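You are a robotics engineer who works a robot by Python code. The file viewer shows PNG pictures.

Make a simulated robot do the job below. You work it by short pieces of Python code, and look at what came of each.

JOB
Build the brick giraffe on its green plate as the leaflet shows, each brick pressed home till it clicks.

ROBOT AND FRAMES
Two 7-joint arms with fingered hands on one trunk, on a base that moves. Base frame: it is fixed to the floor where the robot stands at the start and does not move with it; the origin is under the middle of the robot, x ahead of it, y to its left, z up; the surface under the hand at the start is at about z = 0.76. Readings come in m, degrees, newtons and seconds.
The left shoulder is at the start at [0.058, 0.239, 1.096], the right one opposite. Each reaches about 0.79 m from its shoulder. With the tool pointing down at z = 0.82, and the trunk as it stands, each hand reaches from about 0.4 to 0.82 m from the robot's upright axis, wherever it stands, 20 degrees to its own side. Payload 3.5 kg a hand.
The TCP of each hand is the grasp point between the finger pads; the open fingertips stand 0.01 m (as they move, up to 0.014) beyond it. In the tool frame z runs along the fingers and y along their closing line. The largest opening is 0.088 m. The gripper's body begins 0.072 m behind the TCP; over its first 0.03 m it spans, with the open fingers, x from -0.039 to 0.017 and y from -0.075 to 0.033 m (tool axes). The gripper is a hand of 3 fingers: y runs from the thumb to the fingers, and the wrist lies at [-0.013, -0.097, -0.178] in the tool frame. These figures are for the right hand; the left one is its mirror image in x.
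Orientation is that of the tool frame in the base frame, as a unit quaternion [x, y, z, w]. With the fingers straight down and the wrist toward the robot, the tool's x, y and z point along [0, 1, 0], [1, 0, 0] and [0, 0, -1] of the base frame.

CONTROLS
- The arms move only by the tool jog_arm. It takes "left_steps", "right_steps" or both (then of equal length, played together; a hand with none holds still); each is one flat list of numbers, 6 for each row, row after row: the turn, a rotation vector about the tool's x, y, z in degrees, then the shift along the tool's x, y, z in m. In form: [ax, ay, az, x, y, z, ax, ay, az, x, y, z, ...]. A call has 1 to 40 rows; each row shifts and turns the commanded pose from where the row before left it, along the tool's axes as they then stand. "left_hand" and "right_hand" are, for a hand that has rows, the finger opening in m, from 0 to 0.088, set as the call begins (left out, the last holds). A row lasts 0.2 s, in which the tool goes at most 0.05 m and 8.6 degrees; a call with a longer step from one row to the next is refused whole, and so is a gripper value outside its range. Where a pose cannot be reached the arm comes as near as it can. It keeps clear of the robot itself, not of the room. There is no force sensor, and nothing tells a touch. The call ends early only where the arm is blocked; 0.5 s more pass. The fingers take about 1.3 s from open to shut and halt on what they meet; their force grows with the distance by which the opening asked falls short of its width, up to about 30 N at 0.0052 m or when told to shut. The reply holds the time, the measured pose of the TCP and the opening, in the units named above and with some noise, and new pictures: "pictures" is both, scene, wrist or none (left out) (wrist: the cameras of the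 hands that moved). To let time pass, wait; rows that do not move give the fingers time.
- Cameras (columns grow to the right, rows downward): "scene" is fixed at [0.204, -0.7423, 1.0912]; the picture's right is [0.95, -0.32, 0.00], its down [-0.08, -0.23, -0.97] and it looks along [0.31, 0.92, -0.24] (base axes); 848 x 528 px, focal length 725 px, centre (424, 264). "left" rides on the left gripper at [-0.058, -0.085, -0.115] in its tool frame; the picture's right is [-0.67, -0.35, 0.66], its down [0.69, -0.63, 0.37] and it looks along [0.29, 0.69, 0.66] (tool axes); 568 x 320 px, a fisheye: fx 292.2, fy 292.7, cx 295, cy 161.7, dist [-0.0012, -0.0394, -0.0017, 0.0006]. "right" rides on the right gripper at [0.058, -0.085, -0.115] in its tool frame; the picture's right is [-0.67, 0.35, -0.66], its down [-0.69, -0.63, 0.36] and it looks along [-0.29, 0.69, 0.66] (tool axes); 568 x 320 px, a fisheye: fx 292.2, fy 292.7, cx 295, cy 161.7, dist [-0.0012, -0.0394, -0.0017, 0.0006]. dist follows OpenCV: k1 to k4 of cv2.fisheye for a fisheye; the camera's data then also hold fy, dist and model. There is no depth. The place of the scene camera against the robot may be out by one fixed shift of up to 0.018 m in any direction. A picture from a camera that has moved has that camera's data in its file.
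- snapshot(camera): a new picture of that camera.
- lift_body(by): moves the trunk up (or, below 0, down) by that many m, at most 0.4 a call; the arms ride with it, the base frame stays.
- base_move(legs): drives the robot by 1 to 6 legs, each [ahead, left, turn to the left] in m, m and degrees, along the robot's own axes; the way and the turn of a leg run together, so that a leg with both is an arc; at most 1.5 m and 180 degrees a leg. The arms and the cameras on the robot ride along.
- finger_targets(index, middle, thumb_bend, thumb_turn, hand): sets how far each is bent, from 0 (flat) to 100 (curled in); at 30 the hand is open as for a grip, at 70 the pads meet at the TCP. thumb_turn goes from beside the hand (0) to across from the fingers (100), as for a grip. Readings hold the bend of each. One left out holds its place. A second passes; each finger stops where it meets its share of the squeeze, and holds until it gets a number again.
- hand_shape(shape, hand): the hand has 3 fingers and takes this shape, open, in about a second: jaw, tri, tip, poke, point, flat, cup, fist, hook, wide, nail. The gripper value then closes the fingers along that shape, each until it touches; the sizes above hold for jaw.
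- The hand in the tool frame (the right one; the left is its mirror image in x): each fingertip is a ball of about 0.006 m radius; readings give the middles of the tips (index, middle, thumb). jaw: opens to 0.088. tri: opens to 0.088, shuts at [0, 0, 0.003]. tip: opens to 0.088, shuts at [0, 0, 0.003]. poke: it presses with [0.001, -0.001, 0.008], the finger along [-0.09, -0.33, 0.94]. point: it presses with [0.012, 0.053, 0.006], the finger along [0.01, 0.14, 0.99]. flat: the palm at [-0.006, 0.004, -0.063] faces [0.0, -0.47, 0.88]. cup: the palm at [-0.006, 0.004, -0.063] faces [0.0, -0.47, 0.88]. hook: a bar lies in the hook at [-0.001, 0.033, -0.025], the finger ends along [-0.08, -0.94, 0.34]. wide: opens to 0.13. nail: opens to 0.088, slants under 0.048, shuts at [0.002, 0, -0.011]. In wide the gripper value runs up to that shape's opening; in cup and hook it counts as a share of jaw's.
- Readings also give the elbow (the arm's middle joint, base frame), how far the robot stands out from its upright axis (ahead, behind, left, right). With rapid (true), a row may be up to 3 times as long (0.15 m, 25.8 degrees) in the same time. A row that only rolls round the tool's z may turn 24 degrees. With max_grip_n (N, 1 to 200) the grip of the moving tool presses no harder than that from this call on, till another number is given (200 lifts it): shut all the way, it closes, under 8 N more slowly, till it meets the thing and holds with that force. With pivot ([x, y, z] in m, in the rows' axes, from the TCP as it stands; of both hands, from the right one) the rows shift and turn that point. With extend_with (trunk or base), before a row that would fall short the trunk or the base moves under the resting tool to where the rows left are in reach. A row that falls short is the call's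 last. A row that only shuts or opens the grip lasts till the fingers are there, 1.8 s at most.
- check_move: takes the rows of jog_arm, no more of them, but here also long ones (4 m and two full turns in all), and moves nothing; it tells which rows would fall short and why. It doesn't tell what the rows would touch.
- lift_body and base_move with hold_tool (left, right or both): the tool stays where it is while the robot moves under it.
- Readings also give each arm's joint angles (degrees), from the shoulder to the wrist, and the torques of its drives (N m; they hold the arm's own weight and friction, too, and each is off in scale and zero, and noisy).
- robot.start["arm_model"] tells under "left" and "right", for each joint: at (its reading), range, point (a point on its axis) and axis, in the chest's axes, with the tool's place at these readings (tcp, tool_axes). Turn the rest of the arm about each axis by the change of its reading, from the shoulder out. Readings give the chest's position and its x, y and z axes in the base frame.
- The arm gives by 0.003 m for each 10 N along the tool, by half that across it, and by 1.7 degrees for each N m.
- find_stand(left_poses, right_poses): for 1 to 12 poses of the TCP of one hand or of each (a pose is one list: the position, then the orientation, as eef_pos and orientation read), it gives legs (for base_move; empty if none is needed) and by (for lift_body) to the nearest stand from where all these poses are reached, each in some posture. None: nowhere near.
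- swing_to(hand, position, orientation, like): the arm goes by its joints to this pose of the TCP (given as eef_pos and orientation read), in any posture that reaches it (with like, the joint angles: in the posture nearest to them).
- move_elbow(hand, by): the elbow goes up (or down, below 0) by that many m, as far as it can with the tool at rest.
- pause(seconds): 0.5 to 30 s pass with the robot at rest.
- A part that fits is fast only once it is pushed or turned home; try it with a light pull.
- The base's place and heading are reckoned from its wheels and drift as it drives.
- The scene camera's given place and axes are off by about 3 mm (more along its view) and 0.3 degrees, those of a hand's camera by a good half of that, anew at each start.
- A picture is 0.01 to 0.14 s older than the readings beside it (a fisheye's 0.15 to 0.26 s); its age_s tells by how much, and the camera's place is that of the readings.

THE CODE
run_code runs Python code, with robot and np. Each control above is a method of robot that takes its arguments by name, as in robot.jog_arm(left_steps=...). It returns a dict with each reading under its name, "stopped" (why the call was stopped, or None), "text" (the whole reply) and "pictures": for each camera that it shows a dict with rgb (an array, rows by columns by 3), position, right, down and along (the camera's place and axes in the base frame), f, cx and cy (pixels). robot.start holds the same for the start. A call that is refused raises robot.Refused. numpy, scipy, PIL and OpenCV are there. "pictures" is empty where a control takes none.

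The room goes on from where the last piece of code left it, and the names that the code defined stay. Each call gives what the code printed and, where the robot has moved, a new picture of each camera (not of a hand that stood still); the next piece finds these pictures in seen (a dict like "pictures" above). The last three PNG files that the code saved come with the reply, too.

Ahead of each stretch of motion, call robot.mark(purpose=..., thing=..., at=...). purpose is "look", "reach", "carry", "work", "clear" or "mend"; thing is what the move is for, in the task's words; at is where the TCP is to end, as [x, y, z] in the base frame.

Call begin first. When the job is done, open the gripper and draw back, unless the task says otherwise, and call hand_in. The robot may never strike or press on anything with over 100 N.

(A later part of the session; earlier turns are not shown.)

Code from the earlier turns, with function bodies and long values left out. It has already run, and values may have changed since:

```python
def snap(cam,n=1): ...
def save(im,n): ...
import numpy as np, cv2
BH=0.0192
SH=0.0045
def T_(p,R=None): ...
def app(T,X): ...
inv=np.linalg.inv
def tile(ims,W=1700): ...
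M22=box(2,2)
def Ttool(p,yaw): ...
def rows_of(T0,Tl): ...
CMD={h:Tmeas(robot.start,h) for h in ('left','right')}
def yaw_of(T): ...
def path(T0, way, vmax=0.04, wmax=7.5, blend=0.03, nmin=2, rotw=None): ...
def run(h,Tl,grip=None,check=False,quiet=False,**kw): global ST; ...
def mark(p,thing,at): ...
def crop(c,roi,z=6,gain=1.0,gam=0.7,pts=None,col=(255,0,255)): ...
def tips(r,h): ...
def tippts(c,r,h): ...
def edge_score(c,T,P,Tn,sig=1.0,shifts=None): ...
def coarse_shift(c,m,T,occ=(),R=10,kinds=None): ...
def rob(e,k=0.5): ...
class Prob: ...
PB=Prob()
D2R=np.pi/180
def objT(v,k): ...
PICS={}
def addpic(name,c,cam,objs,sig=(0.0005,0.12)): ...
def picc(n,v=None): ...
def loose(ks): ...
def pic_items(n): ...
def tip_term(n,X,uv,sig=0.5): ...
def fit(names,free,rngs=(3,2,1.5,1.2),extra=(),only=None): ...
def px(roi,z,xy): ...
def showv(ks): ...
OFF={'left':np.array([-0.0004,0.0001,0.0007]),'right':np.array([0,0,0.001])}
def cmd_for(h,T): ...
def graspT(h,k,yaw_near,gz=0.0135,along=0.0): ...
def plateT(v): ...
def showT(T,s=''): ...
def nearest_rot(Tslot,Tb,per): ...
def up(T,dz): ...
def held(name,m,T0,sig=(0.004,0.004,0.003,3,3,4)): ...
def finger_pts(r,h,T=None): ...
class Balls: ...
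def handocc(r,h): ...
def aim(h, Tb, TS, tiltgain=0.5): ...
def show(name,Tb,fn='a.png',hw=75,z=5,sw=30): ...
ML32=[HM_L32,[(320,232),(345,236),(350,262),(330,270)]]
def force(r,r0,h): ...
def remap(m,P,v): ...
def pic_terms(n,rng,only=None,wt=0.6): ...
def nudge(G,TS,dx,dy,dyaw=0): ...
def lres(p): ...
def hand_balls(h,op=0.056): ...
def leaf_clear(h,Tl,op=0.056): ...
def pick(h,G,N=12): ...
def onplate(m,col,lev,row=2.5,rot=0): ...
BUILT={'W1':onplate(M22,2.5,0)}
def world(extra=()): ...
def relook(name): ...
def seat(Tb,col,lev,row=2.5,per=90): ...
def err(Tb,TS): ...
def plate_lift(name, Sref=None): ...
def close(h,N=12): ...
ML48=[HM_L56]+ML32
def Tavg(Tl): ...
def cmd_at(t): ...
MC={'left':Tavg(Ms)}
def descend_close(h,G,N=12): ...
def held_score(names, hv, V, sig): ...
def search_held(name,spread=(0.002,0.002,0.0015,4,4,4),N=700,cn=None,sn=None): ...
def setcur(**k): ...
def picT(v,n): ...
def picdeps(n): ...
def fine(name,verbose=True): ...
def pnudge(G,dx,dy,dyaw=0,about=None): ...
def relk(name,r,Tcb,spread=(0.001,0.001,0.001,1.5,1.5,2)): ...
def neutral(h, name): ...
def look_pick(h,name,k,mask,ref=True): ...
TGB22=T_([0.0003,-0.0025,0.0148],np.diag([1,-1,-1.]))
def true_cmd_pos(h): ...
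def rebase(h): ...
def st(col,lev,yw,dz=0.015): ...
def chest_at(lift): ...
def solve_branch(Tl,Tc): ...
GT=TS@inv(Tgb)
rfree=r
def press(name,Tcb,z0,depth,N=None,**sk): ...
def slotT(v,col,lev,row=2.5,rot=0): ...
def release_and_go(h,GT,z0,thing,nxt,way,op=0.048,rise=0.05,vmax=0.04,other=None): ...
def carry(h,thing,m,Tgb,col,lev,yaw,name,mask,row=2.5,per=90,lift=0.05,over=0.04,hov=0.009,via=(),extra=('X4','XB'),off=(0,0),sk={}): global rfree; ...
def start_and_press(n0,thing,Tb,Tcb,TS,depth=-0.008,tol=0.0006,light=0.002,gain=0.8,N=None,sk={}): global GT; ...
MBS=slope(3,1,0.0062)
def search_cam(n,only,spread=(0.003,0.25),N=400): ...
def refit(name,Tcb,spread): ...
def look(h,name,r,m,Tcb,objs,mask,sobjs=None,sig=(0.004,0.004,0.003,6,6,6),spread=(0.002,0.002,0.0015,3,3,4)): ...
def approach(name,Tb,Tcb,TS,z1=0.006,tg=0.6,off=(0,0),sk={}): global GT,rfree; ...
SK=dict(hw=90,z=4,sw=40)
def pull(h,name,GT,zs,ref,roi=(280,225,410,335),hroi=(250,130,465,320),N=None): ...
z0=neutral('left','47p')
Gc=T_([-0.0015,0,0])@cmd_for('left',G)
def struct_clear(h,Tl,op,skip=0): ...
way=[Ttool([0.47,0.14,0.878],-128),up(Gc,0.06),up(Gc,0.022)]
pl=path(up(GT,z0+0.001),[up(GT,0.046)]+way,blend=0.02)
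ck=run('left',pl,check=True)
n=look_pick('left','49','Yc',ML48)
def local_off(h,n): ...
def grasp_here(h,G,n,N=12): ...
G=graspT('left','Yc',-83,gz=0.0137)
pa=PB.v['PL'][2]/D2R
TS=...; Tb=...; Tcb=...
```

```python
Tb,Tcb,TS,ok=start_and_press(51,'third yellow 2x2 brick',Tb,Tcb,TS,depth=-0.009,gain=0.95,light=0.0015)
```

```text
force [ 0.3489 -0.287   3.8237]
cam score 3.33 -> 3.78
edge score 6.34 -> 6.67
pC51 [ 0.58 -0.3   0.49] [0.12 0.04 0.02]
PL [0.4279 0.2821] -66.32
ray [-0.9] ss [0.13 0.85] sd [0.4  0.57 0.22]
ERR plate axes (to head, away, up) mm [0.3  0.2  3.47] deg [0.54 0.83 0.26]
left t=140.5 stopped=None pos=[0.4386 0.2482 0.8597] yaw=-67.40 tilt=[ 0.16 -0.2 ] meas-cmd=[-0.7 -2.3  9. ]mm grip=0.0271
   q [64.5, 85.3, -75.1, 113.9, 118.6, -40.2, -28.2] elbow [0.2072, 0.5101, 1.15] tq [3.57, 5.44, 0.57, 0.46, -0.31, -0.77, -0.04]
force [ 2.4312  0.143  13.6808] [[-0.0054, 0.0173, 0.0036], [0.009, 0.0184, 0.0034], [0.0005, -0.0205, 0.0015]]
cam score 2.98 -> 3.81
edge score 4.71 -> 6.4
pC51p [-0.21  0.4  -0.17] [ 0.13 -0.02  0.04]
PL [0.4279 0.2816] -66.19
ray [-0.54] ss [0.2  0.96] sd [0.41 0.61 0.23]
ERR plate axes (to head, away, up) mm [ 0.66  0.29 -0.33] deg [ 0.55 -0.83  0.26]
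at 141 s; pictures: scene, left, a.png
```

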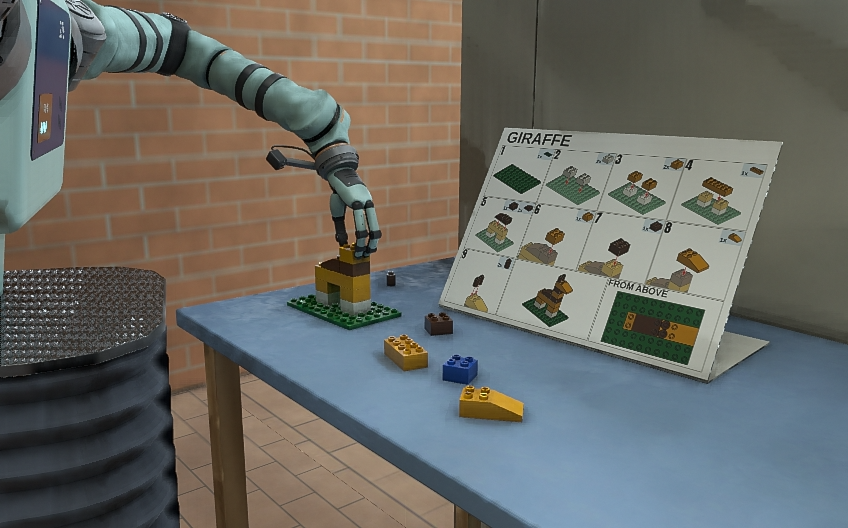

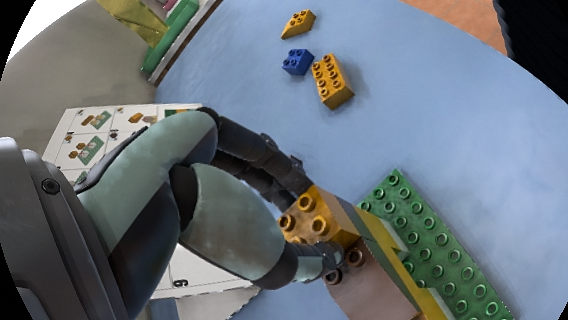

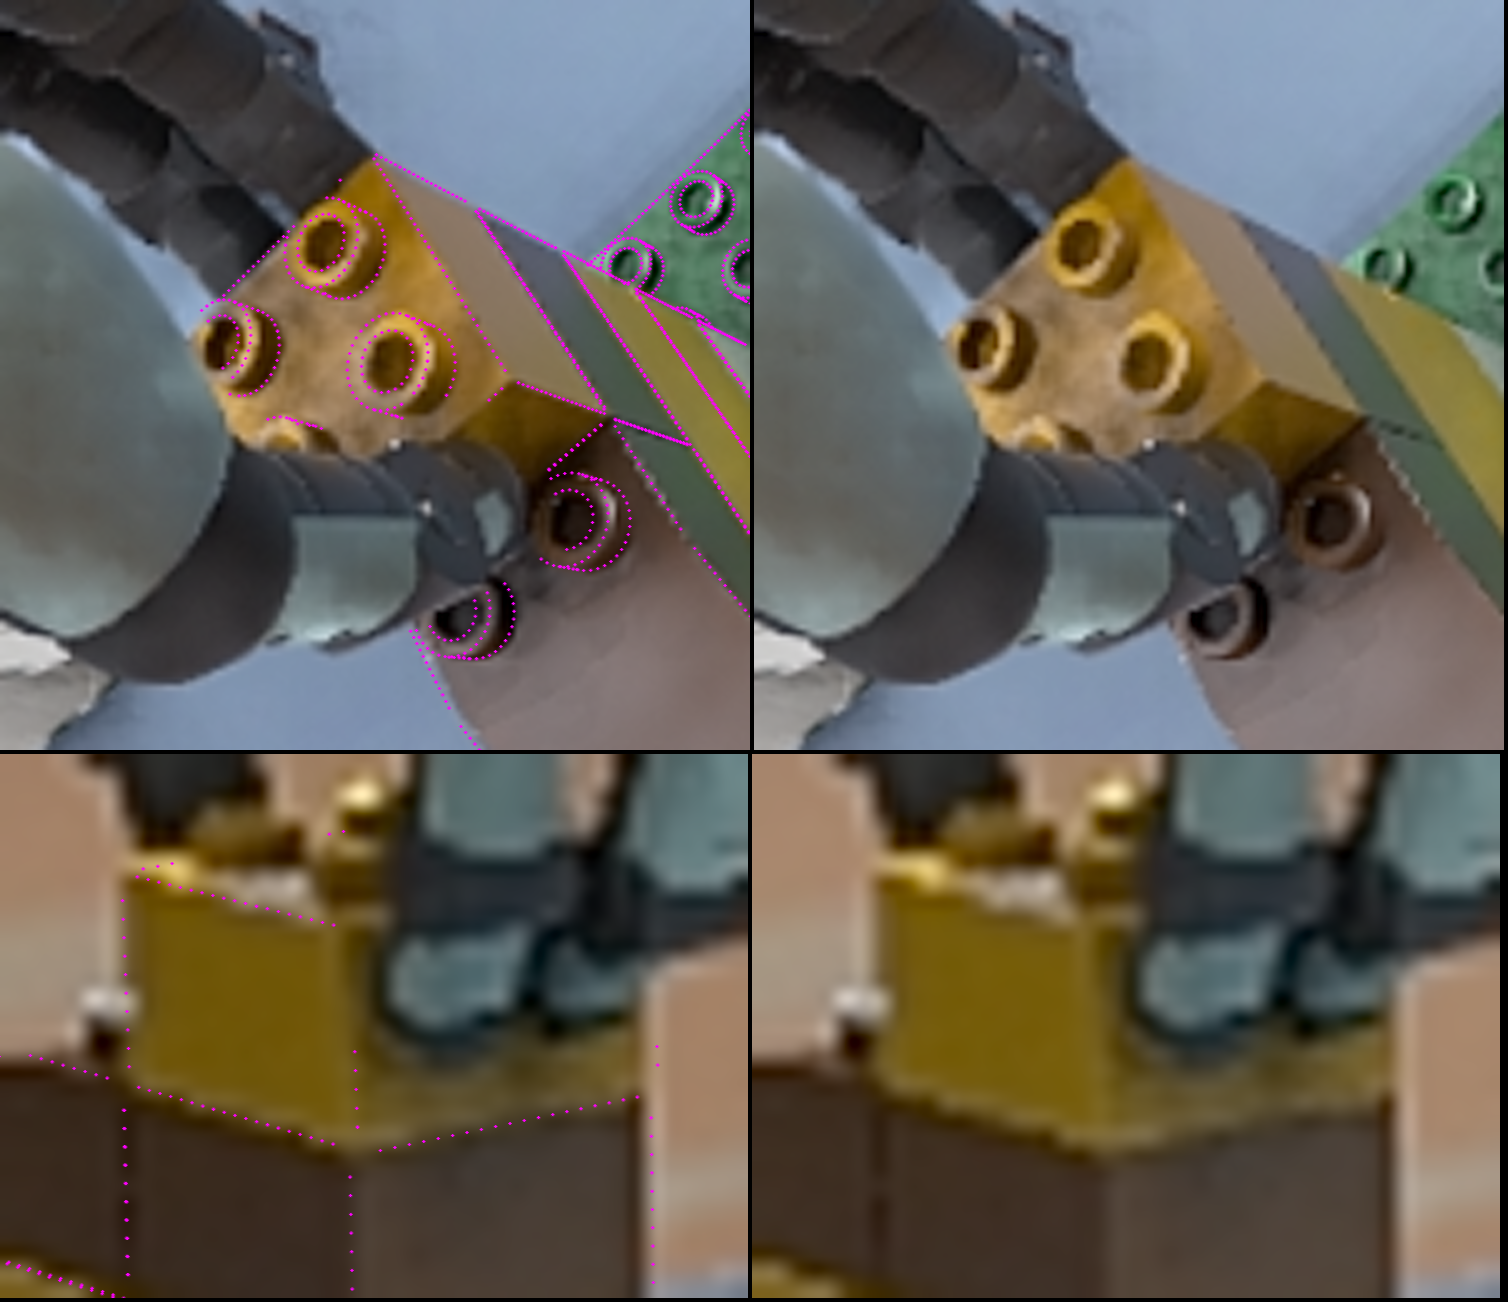

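```python
import inspect
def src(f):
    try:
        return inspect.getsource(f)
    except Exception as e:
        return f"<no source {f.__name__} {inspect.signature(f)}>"
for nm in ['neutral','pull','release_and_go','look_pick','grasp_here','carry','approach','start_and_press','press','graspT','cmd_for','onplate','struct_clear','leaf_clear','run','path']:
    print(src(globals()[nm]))
print(CMD['left'], GT, BUILT.keys())
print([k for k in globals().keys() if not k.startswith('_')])
```

```text
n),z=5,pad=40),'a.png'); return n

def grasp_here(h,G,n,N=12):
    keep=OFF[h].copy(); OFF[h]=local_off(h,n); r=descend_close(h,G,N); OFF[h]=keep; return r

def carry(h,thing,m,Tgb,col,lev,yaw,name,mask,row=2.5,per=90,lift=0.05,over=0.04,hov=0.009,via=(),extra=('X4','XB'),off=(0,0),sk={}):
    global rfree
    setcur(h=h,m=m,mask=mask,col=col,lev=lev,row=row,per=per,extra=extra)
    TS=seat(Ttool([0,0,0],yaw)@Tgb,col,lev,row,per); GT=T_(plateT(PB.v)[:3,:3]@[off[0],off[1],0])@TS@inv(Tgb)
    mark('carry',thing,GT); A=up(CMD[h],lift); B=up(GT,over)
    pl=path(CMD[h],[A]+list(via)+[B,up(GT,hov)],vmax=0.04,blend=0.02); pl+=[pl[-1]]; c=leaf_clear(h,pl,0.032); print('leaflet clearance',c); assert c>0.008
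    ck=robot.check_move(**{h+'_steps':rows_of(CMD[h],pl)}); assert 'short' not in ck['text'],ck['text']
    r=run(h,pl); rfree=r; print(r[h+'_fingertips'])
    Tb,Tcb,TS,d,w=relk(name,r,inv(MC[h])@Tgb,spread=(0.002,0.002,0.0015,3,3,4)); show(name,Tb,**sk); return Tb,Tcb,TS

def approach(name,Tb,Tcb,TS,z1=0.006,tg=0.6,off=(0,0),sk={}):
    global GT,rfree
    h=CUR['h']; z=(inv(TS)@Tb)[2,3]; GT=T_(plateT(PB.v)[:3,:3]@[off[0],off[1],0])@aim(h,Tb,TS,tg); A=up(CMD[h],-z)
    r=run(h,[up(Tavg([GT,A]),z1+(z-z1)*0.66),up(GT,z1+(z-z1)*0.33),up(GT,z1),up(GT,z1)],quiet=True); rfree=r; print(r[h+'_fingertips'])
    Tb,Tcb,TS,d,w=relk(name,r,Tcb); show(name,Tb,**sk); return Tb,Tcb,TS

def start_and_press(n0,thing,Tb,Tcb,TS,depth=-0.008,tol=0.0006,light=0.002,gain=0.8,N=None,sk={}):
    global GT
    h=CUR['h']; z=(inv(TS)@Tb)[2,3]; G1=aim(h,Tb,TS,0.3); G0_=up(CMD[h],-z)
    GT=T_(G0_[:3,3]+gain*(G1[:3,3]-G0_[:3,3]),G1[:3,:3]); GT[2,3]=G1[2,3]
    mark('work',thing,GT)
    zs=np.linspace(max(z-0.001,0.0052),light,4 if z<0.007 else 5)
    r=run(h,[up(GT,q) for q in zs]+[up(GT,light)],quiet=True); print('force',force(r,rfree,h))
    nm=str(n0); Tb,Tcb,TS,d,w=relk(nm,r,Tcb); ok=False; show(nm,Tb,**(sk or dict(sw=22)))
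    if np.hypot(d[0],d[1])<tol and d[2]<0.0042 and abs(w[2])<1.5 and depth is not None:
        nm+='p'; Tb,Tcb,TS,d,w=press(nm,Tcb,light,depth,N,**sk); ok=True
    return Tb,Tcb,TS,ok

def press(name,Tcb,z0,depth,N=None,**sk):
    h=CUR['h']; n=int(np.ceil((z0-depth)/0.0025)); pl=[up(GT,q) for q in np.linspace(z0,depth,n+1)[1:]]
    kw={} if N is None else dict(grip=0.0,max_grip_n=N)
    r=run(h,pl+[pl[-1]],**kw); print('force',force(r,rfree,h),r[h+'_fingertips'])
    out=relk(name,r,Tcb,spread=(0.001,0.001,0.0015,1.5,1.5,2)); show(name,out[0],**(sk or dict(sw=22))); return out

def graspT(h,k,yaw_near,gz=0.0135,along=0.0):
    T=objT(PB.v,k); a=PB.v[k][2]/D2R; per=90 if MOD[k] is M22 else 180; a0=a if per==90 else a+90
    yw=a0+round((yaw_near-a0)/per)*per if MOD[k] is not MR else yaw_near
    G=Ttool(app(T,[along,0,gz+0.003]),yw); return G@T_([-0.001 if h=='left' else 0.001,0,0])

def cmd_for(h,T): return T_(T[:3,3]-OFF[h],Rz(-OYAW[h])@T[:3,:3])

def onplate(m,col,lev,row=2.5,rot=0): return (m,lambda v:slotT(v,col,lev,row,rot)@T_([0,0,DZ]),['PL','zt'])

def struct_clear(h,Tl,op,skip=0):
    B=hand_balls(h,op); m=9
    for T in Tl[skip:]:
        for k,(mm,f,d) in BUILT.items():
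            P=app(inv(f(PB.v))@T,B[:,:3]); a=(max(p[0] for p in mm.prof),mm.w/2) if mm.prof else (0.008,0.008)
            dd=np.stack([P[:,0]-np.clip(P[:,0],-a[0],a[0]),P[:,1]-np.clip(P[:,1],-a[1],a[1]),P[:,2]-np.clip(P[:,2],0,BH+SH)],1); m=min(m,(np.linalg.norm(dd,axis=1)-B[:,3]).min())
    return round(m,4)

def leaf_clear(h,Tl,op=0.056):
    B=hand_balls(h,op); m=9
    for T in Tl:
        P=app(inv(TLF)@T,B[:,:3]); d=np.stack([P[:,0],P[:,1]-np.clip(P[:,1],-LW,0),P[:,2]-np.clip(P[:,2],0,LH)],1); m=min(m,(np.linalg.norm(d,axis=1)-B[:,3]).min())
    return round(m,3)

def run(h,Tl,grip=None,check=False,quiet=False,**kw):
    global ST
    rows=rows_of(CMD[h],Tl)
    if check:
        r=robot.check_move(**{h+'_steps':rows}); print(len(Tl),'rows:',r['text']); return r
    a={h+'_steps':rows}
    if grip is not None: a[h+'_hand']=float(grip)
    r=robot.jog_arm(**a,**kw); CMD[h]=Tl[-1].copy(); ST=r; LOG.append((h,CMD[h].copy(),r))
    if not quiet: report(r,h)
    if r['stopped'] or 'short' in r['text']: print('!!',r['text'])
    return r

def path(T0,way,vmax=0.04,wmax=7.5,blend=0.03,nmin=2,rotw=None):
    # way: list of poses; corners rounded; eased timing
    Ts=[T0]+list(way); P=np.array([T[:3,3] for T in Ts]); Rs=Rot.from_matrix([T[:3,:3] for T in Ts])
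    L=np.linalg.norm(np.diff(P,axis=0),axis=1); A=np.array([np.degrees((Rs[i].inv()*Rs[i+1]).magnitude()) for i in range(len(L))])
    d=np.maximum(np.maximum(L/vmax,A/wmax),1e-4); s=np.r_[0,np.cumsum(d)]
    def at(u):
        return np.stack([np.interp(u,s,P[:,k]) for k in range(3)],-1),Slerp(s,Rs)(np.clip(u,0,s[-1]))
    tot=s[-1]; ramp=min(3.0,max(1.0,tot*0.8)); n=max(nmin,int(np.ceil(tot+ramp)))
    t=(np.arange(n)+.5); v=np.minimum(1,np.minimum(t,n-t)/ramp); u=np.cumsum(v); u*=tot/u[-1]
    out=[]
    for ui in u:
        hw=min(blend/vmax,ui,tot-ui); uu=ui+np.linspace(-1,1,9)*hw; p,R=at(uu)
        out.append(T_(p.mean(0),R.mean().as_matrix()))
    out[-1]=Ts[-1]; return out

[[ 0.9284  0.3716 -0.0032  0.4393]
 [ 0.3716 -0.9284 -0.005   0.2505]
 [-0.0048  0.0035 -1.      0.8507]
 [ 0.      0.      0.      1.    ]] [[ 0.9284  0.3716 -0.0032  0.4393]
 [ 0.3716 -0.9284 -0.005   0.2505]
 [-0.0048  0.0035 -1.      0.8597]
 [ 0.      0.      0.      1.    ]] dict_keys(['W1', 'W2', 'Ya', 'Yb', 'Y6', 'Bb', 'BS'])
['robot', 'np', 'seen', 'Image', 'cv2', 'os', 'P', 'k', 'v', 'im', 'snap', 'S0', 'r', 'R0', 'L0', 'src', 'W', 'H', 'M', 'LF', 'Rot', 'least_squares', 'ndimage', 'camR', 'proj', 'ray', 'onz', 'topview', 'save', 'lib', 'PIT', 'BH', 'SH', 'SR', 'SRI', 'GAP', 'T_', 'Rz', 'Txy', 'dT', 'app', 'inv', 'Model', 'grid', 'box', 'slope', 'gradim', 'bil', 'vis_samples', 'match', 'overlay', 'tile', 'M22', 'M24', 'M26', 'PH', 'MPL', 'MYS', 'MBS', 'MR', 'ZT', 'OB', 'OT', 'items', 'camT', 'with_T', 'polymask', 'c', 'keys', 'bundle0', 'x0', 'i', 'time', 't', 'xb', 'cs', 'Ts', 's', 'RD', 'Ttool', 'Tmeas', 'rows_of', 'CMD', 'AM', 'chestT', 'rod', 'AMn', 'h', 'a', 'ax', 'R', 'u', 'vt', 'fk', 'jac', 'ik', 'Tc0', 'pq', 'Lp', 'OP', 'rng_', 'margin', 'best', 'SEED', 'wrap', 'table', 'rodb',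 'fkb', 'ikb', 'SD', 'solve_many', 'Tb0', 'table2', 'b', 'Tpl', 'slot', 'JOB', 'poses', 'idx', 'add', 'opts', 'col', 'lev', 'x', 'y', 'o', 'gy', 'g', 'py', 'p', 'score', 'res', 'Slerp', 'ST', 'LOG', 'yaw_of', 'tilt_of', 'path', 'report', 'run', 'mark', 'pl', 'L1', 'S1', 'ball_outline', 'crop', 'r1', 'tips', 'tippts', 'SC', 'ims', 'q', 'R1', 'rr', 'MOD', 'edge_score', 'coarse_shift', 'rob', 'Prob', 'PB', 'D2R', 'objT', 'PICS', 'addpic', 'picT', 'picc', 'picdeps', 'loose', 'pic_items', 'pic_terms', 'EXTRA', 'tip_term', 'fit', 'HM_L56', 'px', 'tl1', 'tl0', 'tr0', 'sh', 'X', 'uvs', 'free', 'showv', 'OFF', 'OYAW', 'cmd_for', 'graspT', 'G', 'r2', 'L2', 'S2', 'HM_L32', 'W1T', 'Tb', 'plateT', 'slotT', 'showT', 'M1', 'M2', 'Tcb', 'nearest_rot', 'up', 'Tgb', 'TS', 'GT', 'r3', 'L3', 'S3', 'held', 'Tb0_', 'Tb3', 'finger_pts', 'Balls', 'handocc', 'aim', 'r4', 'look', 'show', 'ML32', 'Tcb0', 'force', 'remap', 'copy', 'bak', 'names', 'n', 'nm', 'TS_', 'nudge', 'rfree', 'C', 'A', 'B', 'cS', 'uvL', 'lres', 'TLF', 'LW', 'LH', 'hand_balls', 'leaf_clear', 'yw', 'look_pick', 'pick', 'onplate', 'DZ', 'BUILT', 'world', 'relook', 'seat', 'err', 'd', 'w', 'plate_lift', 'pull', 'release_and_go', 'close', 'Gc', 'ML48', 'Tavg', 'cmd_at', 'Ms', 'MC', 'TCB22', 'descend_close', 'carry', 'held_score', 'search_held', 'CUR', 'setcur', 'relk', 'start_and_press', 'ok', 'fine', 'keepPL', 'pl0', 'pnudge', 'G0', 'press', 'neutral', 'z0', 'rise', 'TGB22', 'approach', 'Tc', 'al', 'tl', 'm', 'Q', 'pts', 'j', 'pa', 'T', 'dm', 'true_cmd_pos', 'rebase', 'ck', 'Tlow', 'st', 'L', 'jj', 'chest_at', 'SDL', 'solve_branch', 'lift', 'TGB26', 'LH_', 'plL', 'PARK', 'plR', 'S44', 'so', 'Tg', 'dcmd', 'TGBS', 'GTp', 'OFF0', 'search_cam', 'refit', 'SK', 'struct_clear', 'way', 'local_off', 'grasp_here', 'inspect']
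at 141 s; pictures: none, as the robot has not moved
```

```python
z0=neutral('left','51p'); print(z0)
mark('work','yellow 2x2 brick (light pull)',up(GT,z0+0.0045))
pull('left','52',GT,[z0-0.002,z0+0.002,z0+0.0045,z0+0.0045],'51p',roi=(280,205,410,335))
```

```text
-0.0025332228221924824
force [ 1.7719 -0.6291 -2.277 ]
plate head end moved right, up (mm): -4.5 -2.9
plate tail end moved right, up (mm): -0.2 2.5
leg moved right, up (mm): -0.2 3.4
at 142 s; pictures: scene, left, a.png
```

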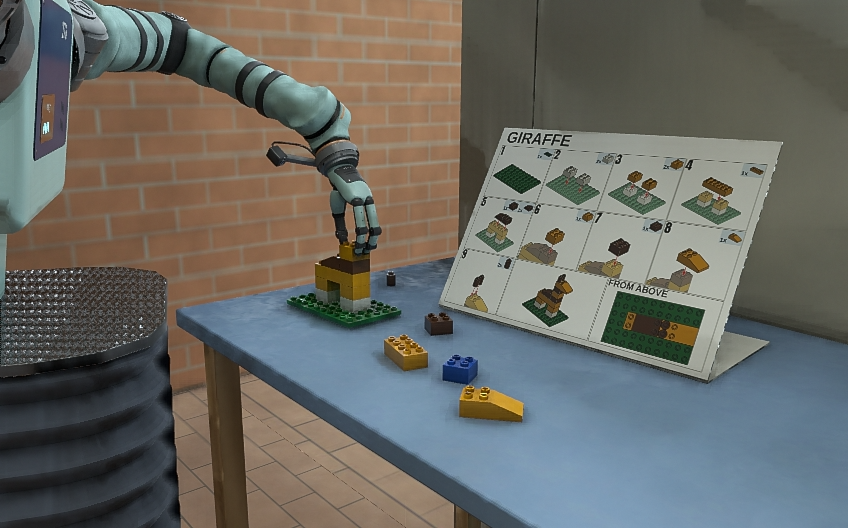

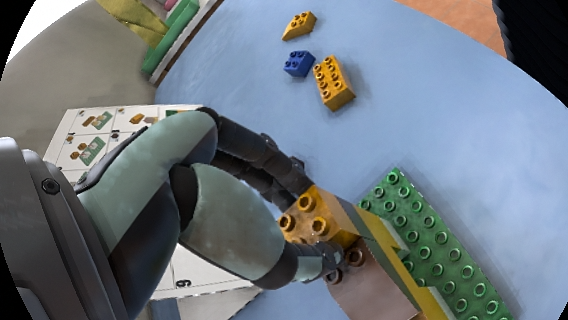

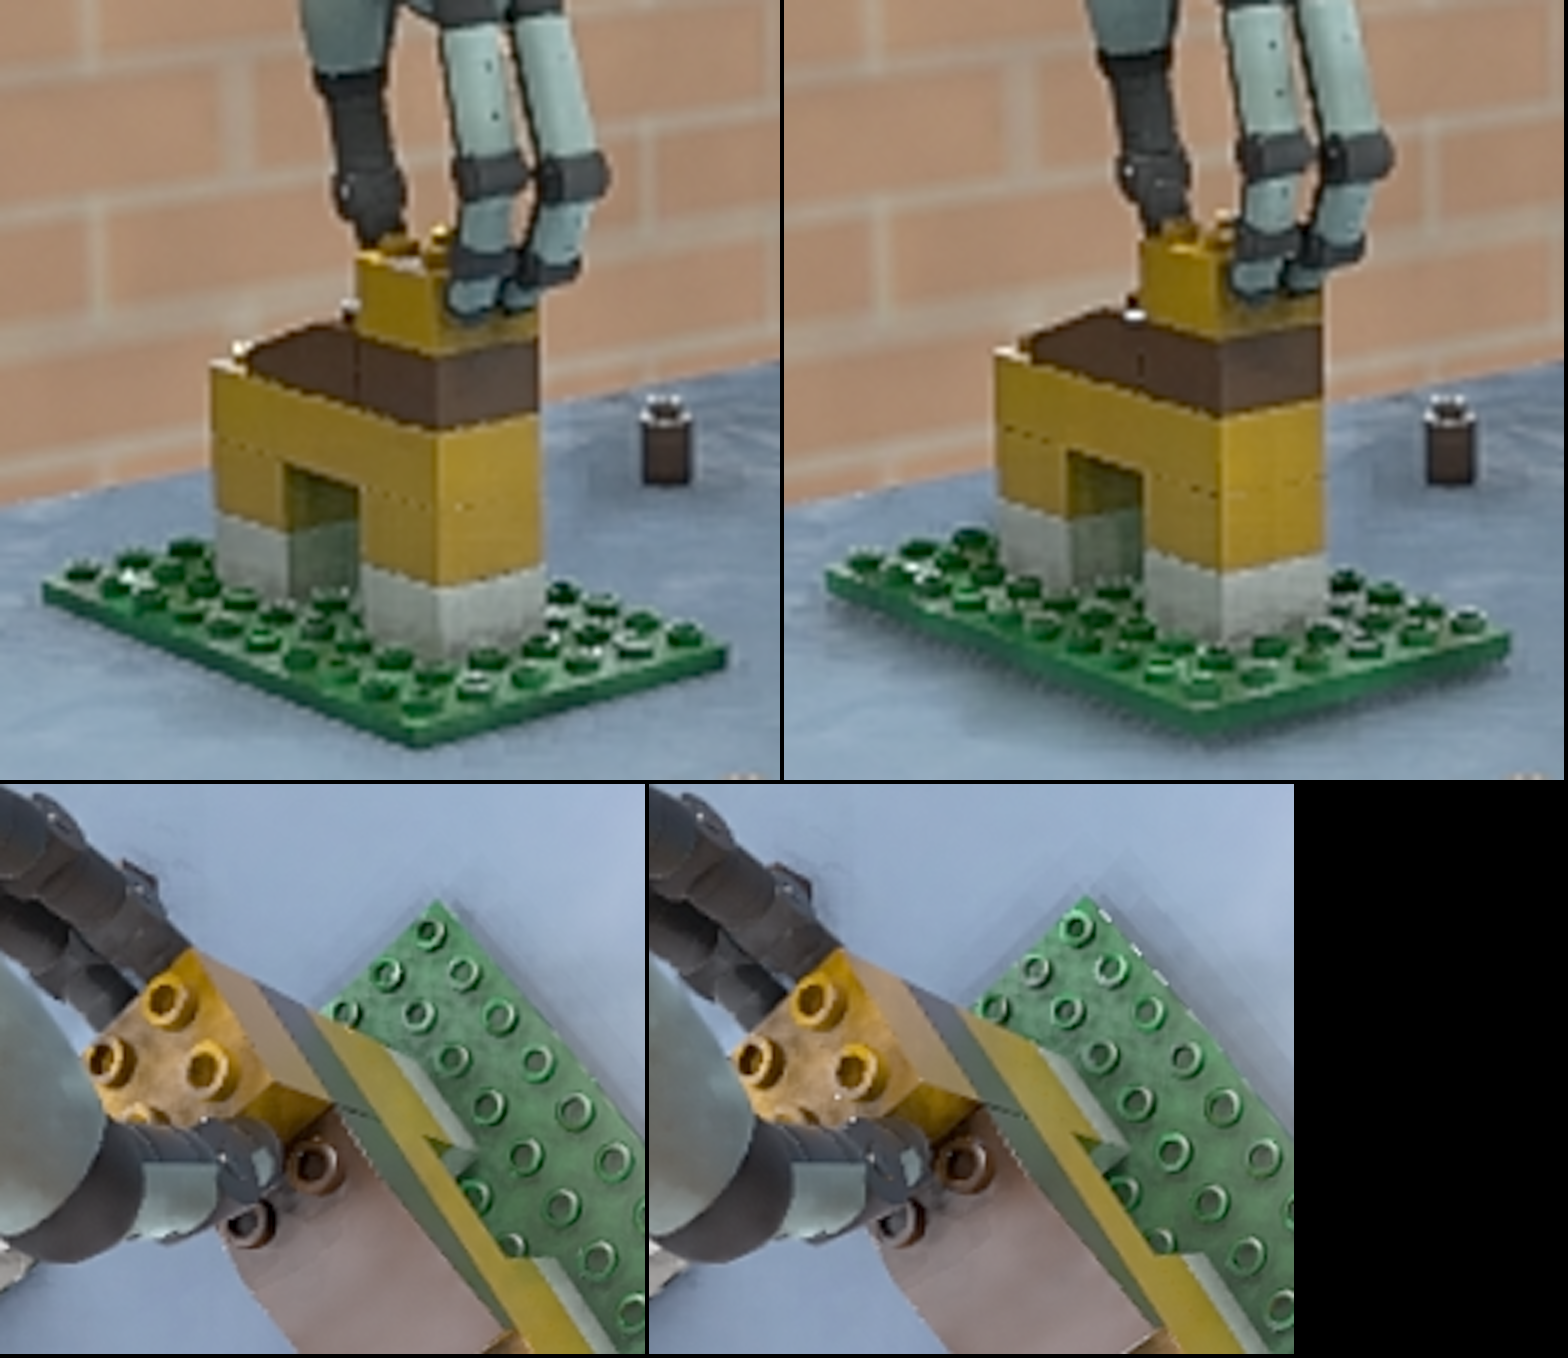

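```python
BUILT['Yc']=onplate(M22,6.5,4)
print(PB.v['Ba'], PB.v['PL'])
G=graspT('left','Ba',-93,gz=0.0137); Gc=cmd_for('left',G); print(yaw_of(Gc),Gc[:3,3])
A=up(GT,0.046)
mid=Tavg([A,up(Gc,0.10)]); mid[2,3]=A[2,3]-0.005
way=[mid,up(Gc,0.06),up(Gc,0.022)]
pl=path(up(GT,z0+0.001),[A]+way,blend=0.02,vmax=0.04)
print(len(pl),leaf_clear('left',pl,0.048),struct_clear('left',pl,0.048,skip=2),[struct_clear('left',[T],0.048) for T in pl])
print(robot.check_move(left_steps=rows_of(CMD['left'],pl+[Gc]))['text'][:300])
```

```text
[ 0.5323  0.1481 -0.0569] [ 0.4278  0.281  -1.1554]
-93.26018139697221 [0.5315 0.1485 0.776 ]
10 0.067 0.0254 [np.float64(0.0061), np.float64(0.0109), np.float64(0.0254), np.float64(0.0257), np.float64(0.0309), np.float64(0.0477), np.float64(0.0677), np.float64(0.0533), np.float64(0.0364), np.float64(0.0307)]
every row is in reach
left fingertips at the last pose, as now bent (base frame): [[0.526, 0.13, 0.776], [0.54, 0.13, 0.776], [0.533, 0.169, 0.777]]
at 142 s; pictures: scene
```

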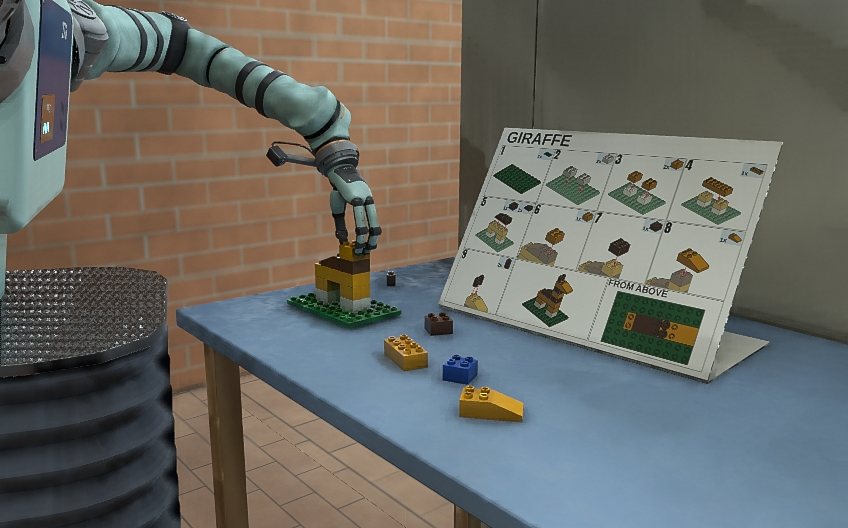

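```python
r=release_and_go('left',GT,z0+0.001,'yellow 2x2 brick','brown 2x2 brick',way,op=0.048,rise=0.046)
n=look_pick('left','53','Ba',ML48)
```

```text
leaflet clearance 0.067
left t=146.6 stopped=None pos=[0.5325 0.147  0.8006] yaw=-92.86 tilt=[-0.   -0.11] meas-cmd=[ 1.  -1.5  2.6]mm grip=0.0471
   q [70.3, 51.1, -73.8, 76.6, 133.7, -63.3, -51.9] elbow [0.3185, 0.3969, 1.0698] tq [13.42, 6.21, 5.78, 0.81, 0.32, 0.16, 0.0]
PL [0.4281 0.2833] -66.38
shift [0.5 3.5]
Ba [0.5329 0.1486] -2.53
pC53 [-0.15 -1.23 -0.15] [ 0.04 -0.01 -0.  ]
true-cmd mm [ 0.6 -0.7  0.4]
brick in tool [ 0.74 -0.81 37.28] [179.99  -0.79   0.02]
at 147 s; pictures: scene, left, a.png
```

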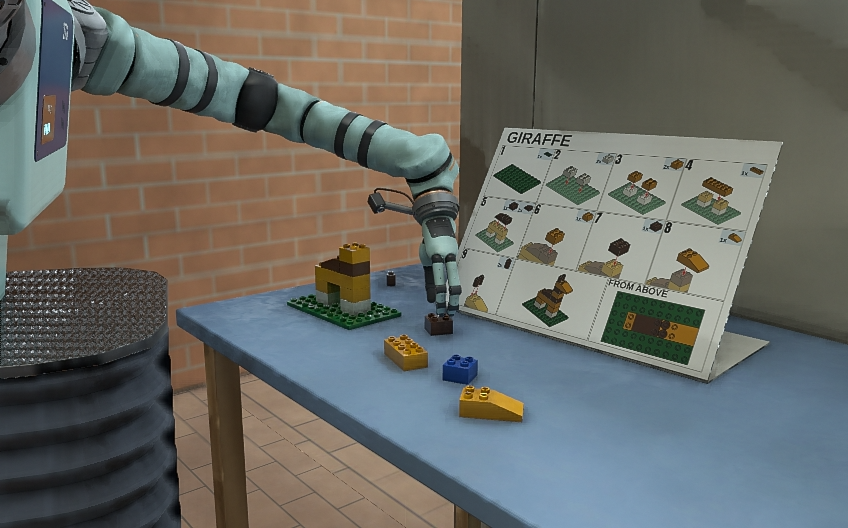

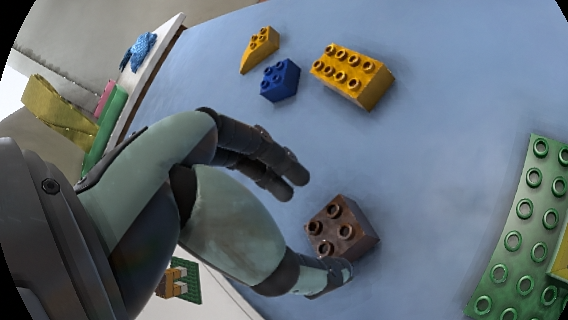

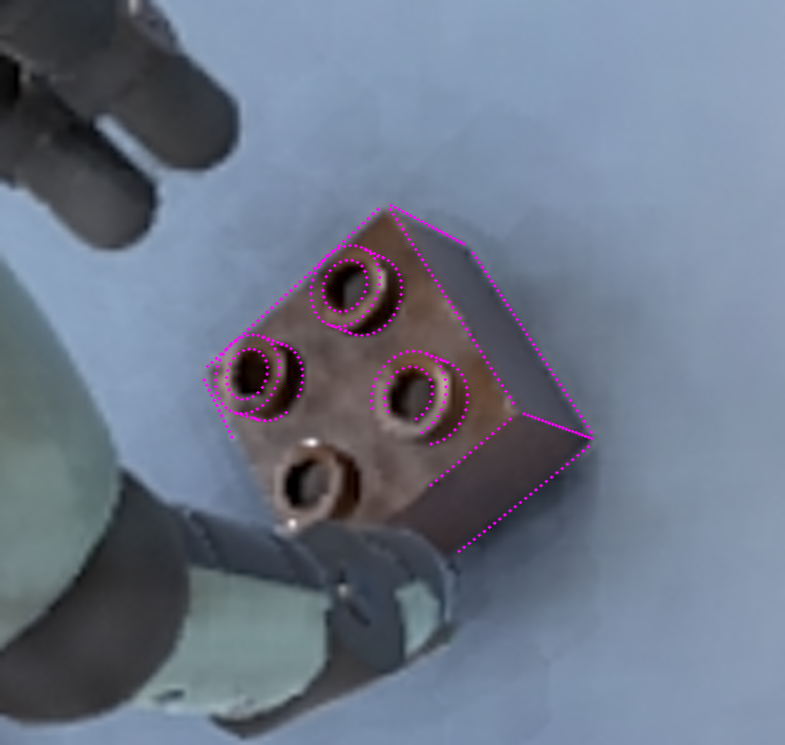

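```python
G=graspT('left','Ba',-93,gz=0.0137); mark('reach','brown 2x2 brick',G)
r=grasp_here('left',G,n,N=12); print(r['left_fingertips'],r['left_gripper'] if 'left_gripper' in r else [k for k in r])
pa=PB.v['PL'][2]/D2R
Tgt=st(6.5,5,pa); mid=Tavg([CMD['left'],CMD['left'],Tgt]); mid[2,3]=Tgt[2,3]+0.016
pl=path(CMD['left'],[up(CMD['left'],0.05),mid,up(Tgt,0.032),up(Tgt,0.009)],vmax=0.04,blend=0.02)
print([(round(np.linalg.norm((T[:2,3]-Tgt[:2,3])),3),round(T[2,3]-Tgt[2,3],3),struct_clear('left',[T],0.032)) for T in pl])
```

```text
left t=149.1 stopped=None pos=[0.5315 0.1482 0.7796] yaw=-92.29 tilt=[ 0. -0.] meas-cmd=[ 0.2 -1.1  3.3]mm grip=0.0275
   q [68.2, 49.3, -73.5, 74.0, 132.6, -62.3, -53.9] elbow [0.3153, 0.3929, 1.0548] tq [12.87, 5.91, 5.79, 0.66, 0.3, 0.17, 0.03]
[[-0.0048, 0.0179, 0.0033], [0.0092, 0.0188, 0.0046], [-0.0003, -0.0219, 0.0025]]
[[-0.0048, 0.0179, 0.0033], [0.0092, 0.0188, 0.0046], [-0.0003, -0.0219, 0.0025]] ['stopped', 'text', 'clock', 'left_eef_pos', 'left_orientation', 'left_grip_width', 'left_shape', 'left_bend', 'left_fingertips', 'left_joint angles', 'left_joint torques', 'left_elbow', 'right_eef_pos', 'right_orientation', 'right_grip_width', 'right_shape', 'right_bend', 'right_fingertips', 'right_joint angles', 'right_joint torques', 'right_elbow', "left joints allow a turn about the tool's z of", 'trunk travel left (down, up)', 'robot x, y, heading', 'stands out', 'chest position', 'chest axes', 'pictures']
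[(np.float64(0.139), np.float64(-0.094), np.float64(0.0154)), (np.float64(0.139), np.float64(-0.077), np.float64(0.0322)), (np.float64(0.134), np.float64(-0.048), np.float64(0.0589)), (np.float64(0.117), np.float64(-0.019), np.float64(0.0644)), (np.float64(0.095), np.float64(0.009), np.float64(0.0524)), (np.float64(0.064), np.float64(0.021), np.float64(0.0304)), (np.float64(0.03), np.float64(0.027), np.float64(0.0265)), (np.float64(0.006), np.float64(0.026), np.float64(0.0253)), (np.float64(0.0), np.float64(0.015), np.float64(0.0143)), (np.float64(0.0), np.float64(0.009), np.float64(0.0088))]
at 149 s; pictures: scene, left
```

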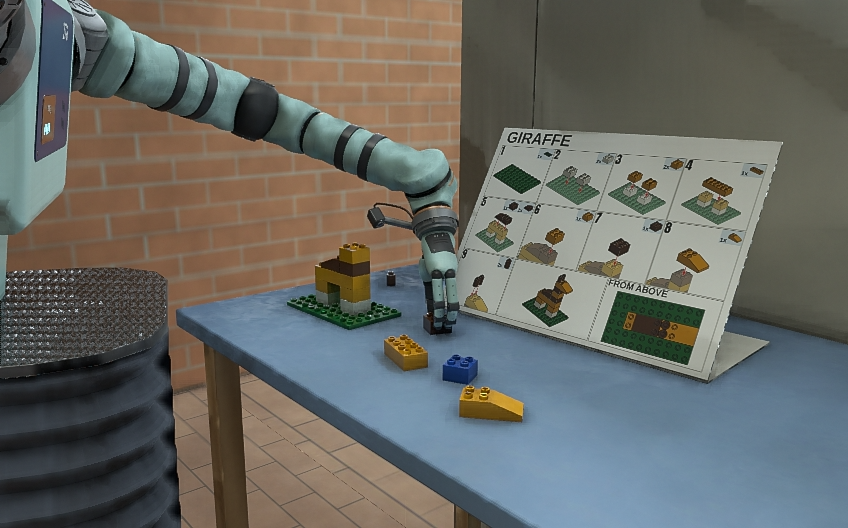

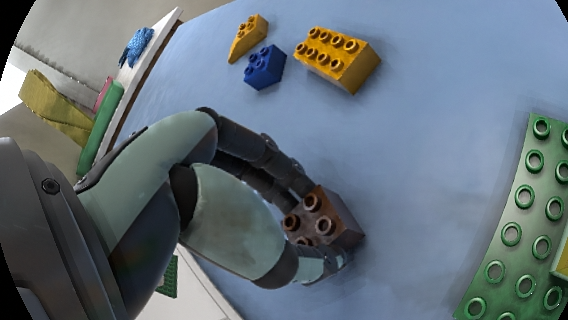

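```python
Tb,Tcb,TS=carry('left','brown 2x2 brick',M22,TGB22,6.5,5,pa,'54',ML32,lift=0.05,over=0.032,hov=0.009,via=[mid],sk=SK)
```

```text
leaflet clearance 0.065
left t=151.8 stopped=None pos=[0.4396 0.2506 0.8896] yaw=-66.10 tilt=[ 0.02 -0.11] meas-cmd=[-2.  -1.2  3.6]mm grip=0.0256
   q [67.8, 88.3, -74.4, 116.5, 120.1, -42.7, -23.8] elbow [0.1988, 0.512, 1.1678] tq [8.38, 7.31, 5.96, 0.23, 0.17, 0.28, -0.02]
[[-0.0046, 0.017, 0.0034], [0.0098, 0.0174, 0.0039], [0.0002, -0.0219, 0.002]]
cam score 2.99 -> 3.69
edge score 5.32 -> 5.99
pC54 [-0.02  0.77 -0.54] [0.05 0.11 0.  ]
PL [0.4281 0.2827] -66.4
ray [-0.82] ss [0.07 0.94] sd [0.41 0.57 0.23]
ERR plate axes (to head, away, up) mm [-1.93  0.13  8.12] deg [0.58 0.89 2.24]
at 152 s; pictures: scene, left, a.png
```

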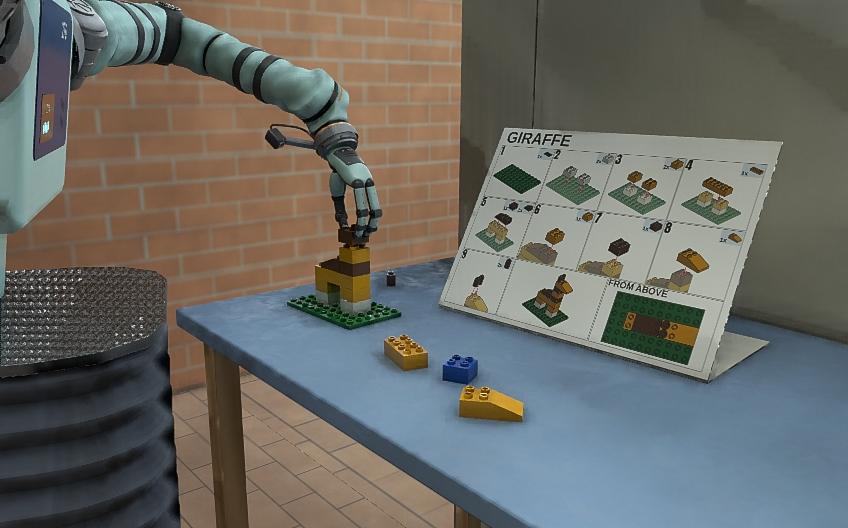

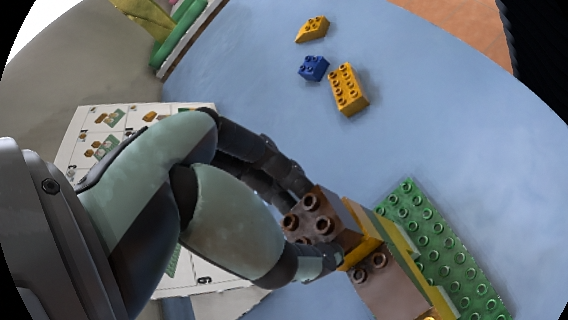

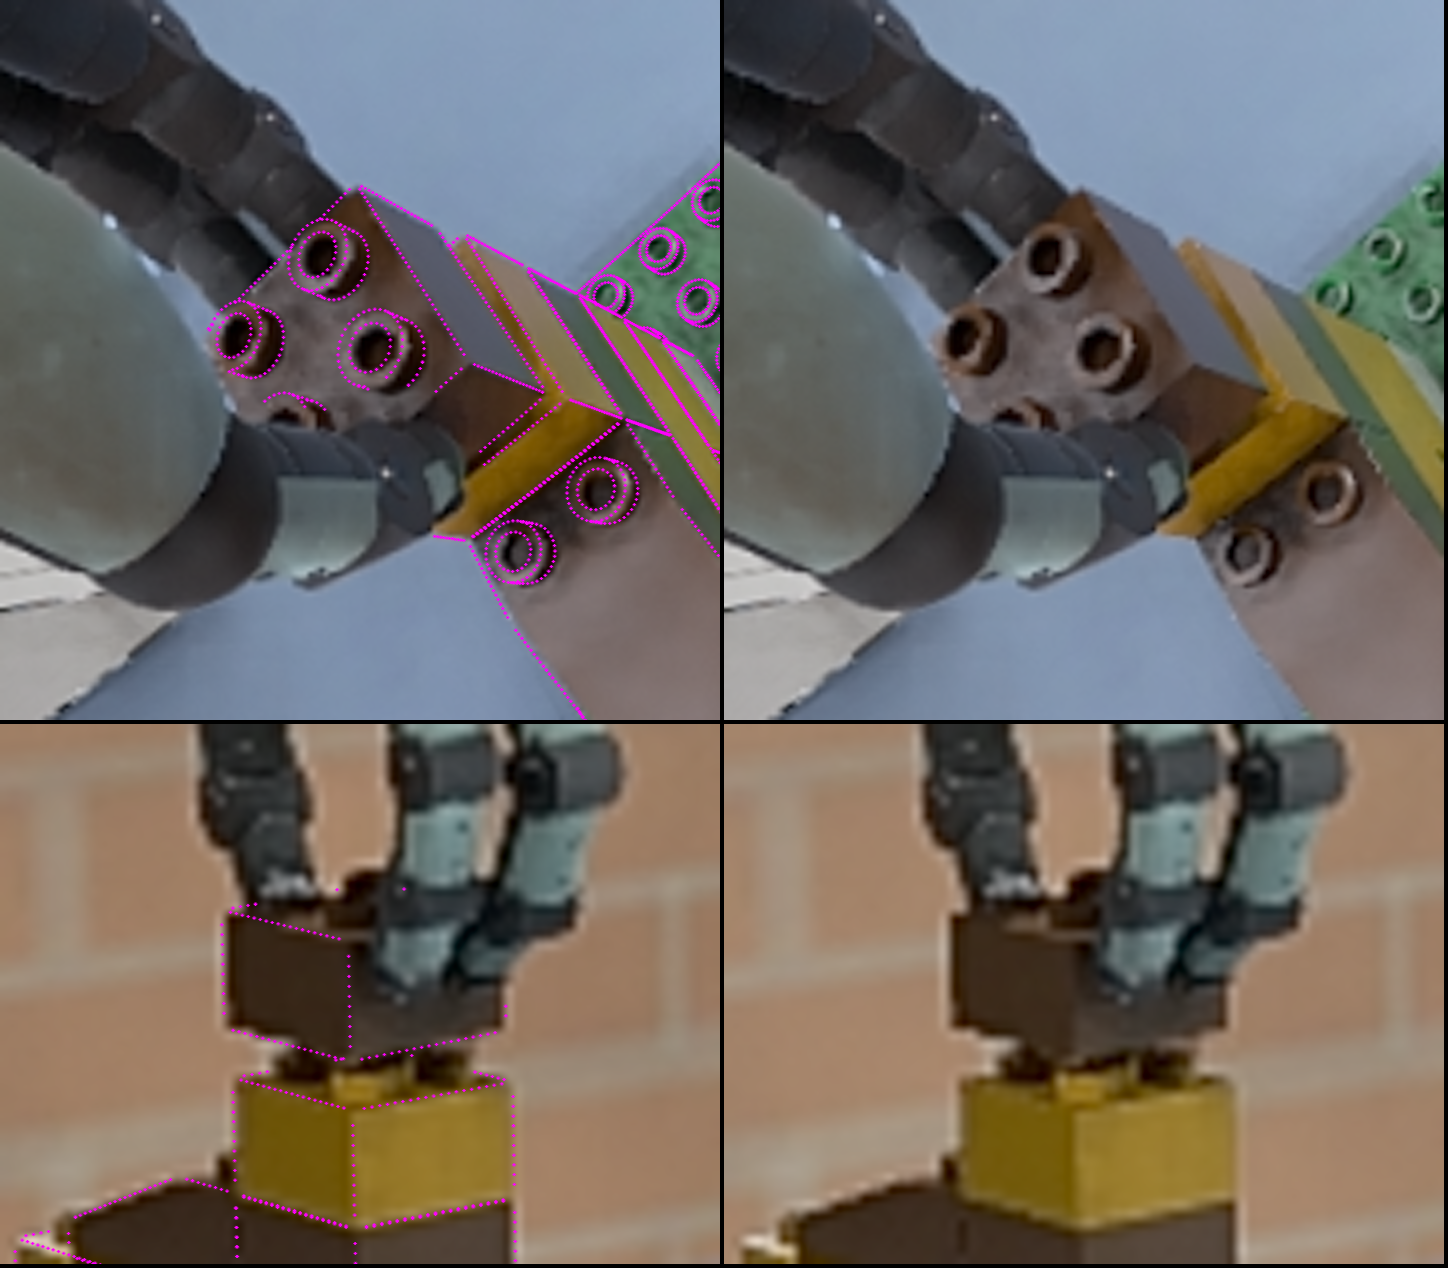

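```python
Tb,Tcb,TS=approach('55',Tb,Tcb,TS,z1=0.0062,tg=0.6,sk=SK)
```

```text
[[-0.0046, 0.017, 0.0034], [0.0098, 0.0174, 0.0039], [0.0002, -0.0219, 0.002]]
cam score 3.47 -> 3.71
edge score 5.45 -> 5.92
pC55 [ 0.26  0.08 -0.9 ] [ 0.13 -0.06 -0.08]
PL [0.4282 0.2826] -66.41
ray [-0.9] ss [0.44 0.96] sd [0.41 0.57 0.22]
ERR plate axes (to head, away, up) mm [0.05 1.18 6.03] deg [ 0.17  0.72 -1.06]
at 153 s; pictures: scene, a.png
```

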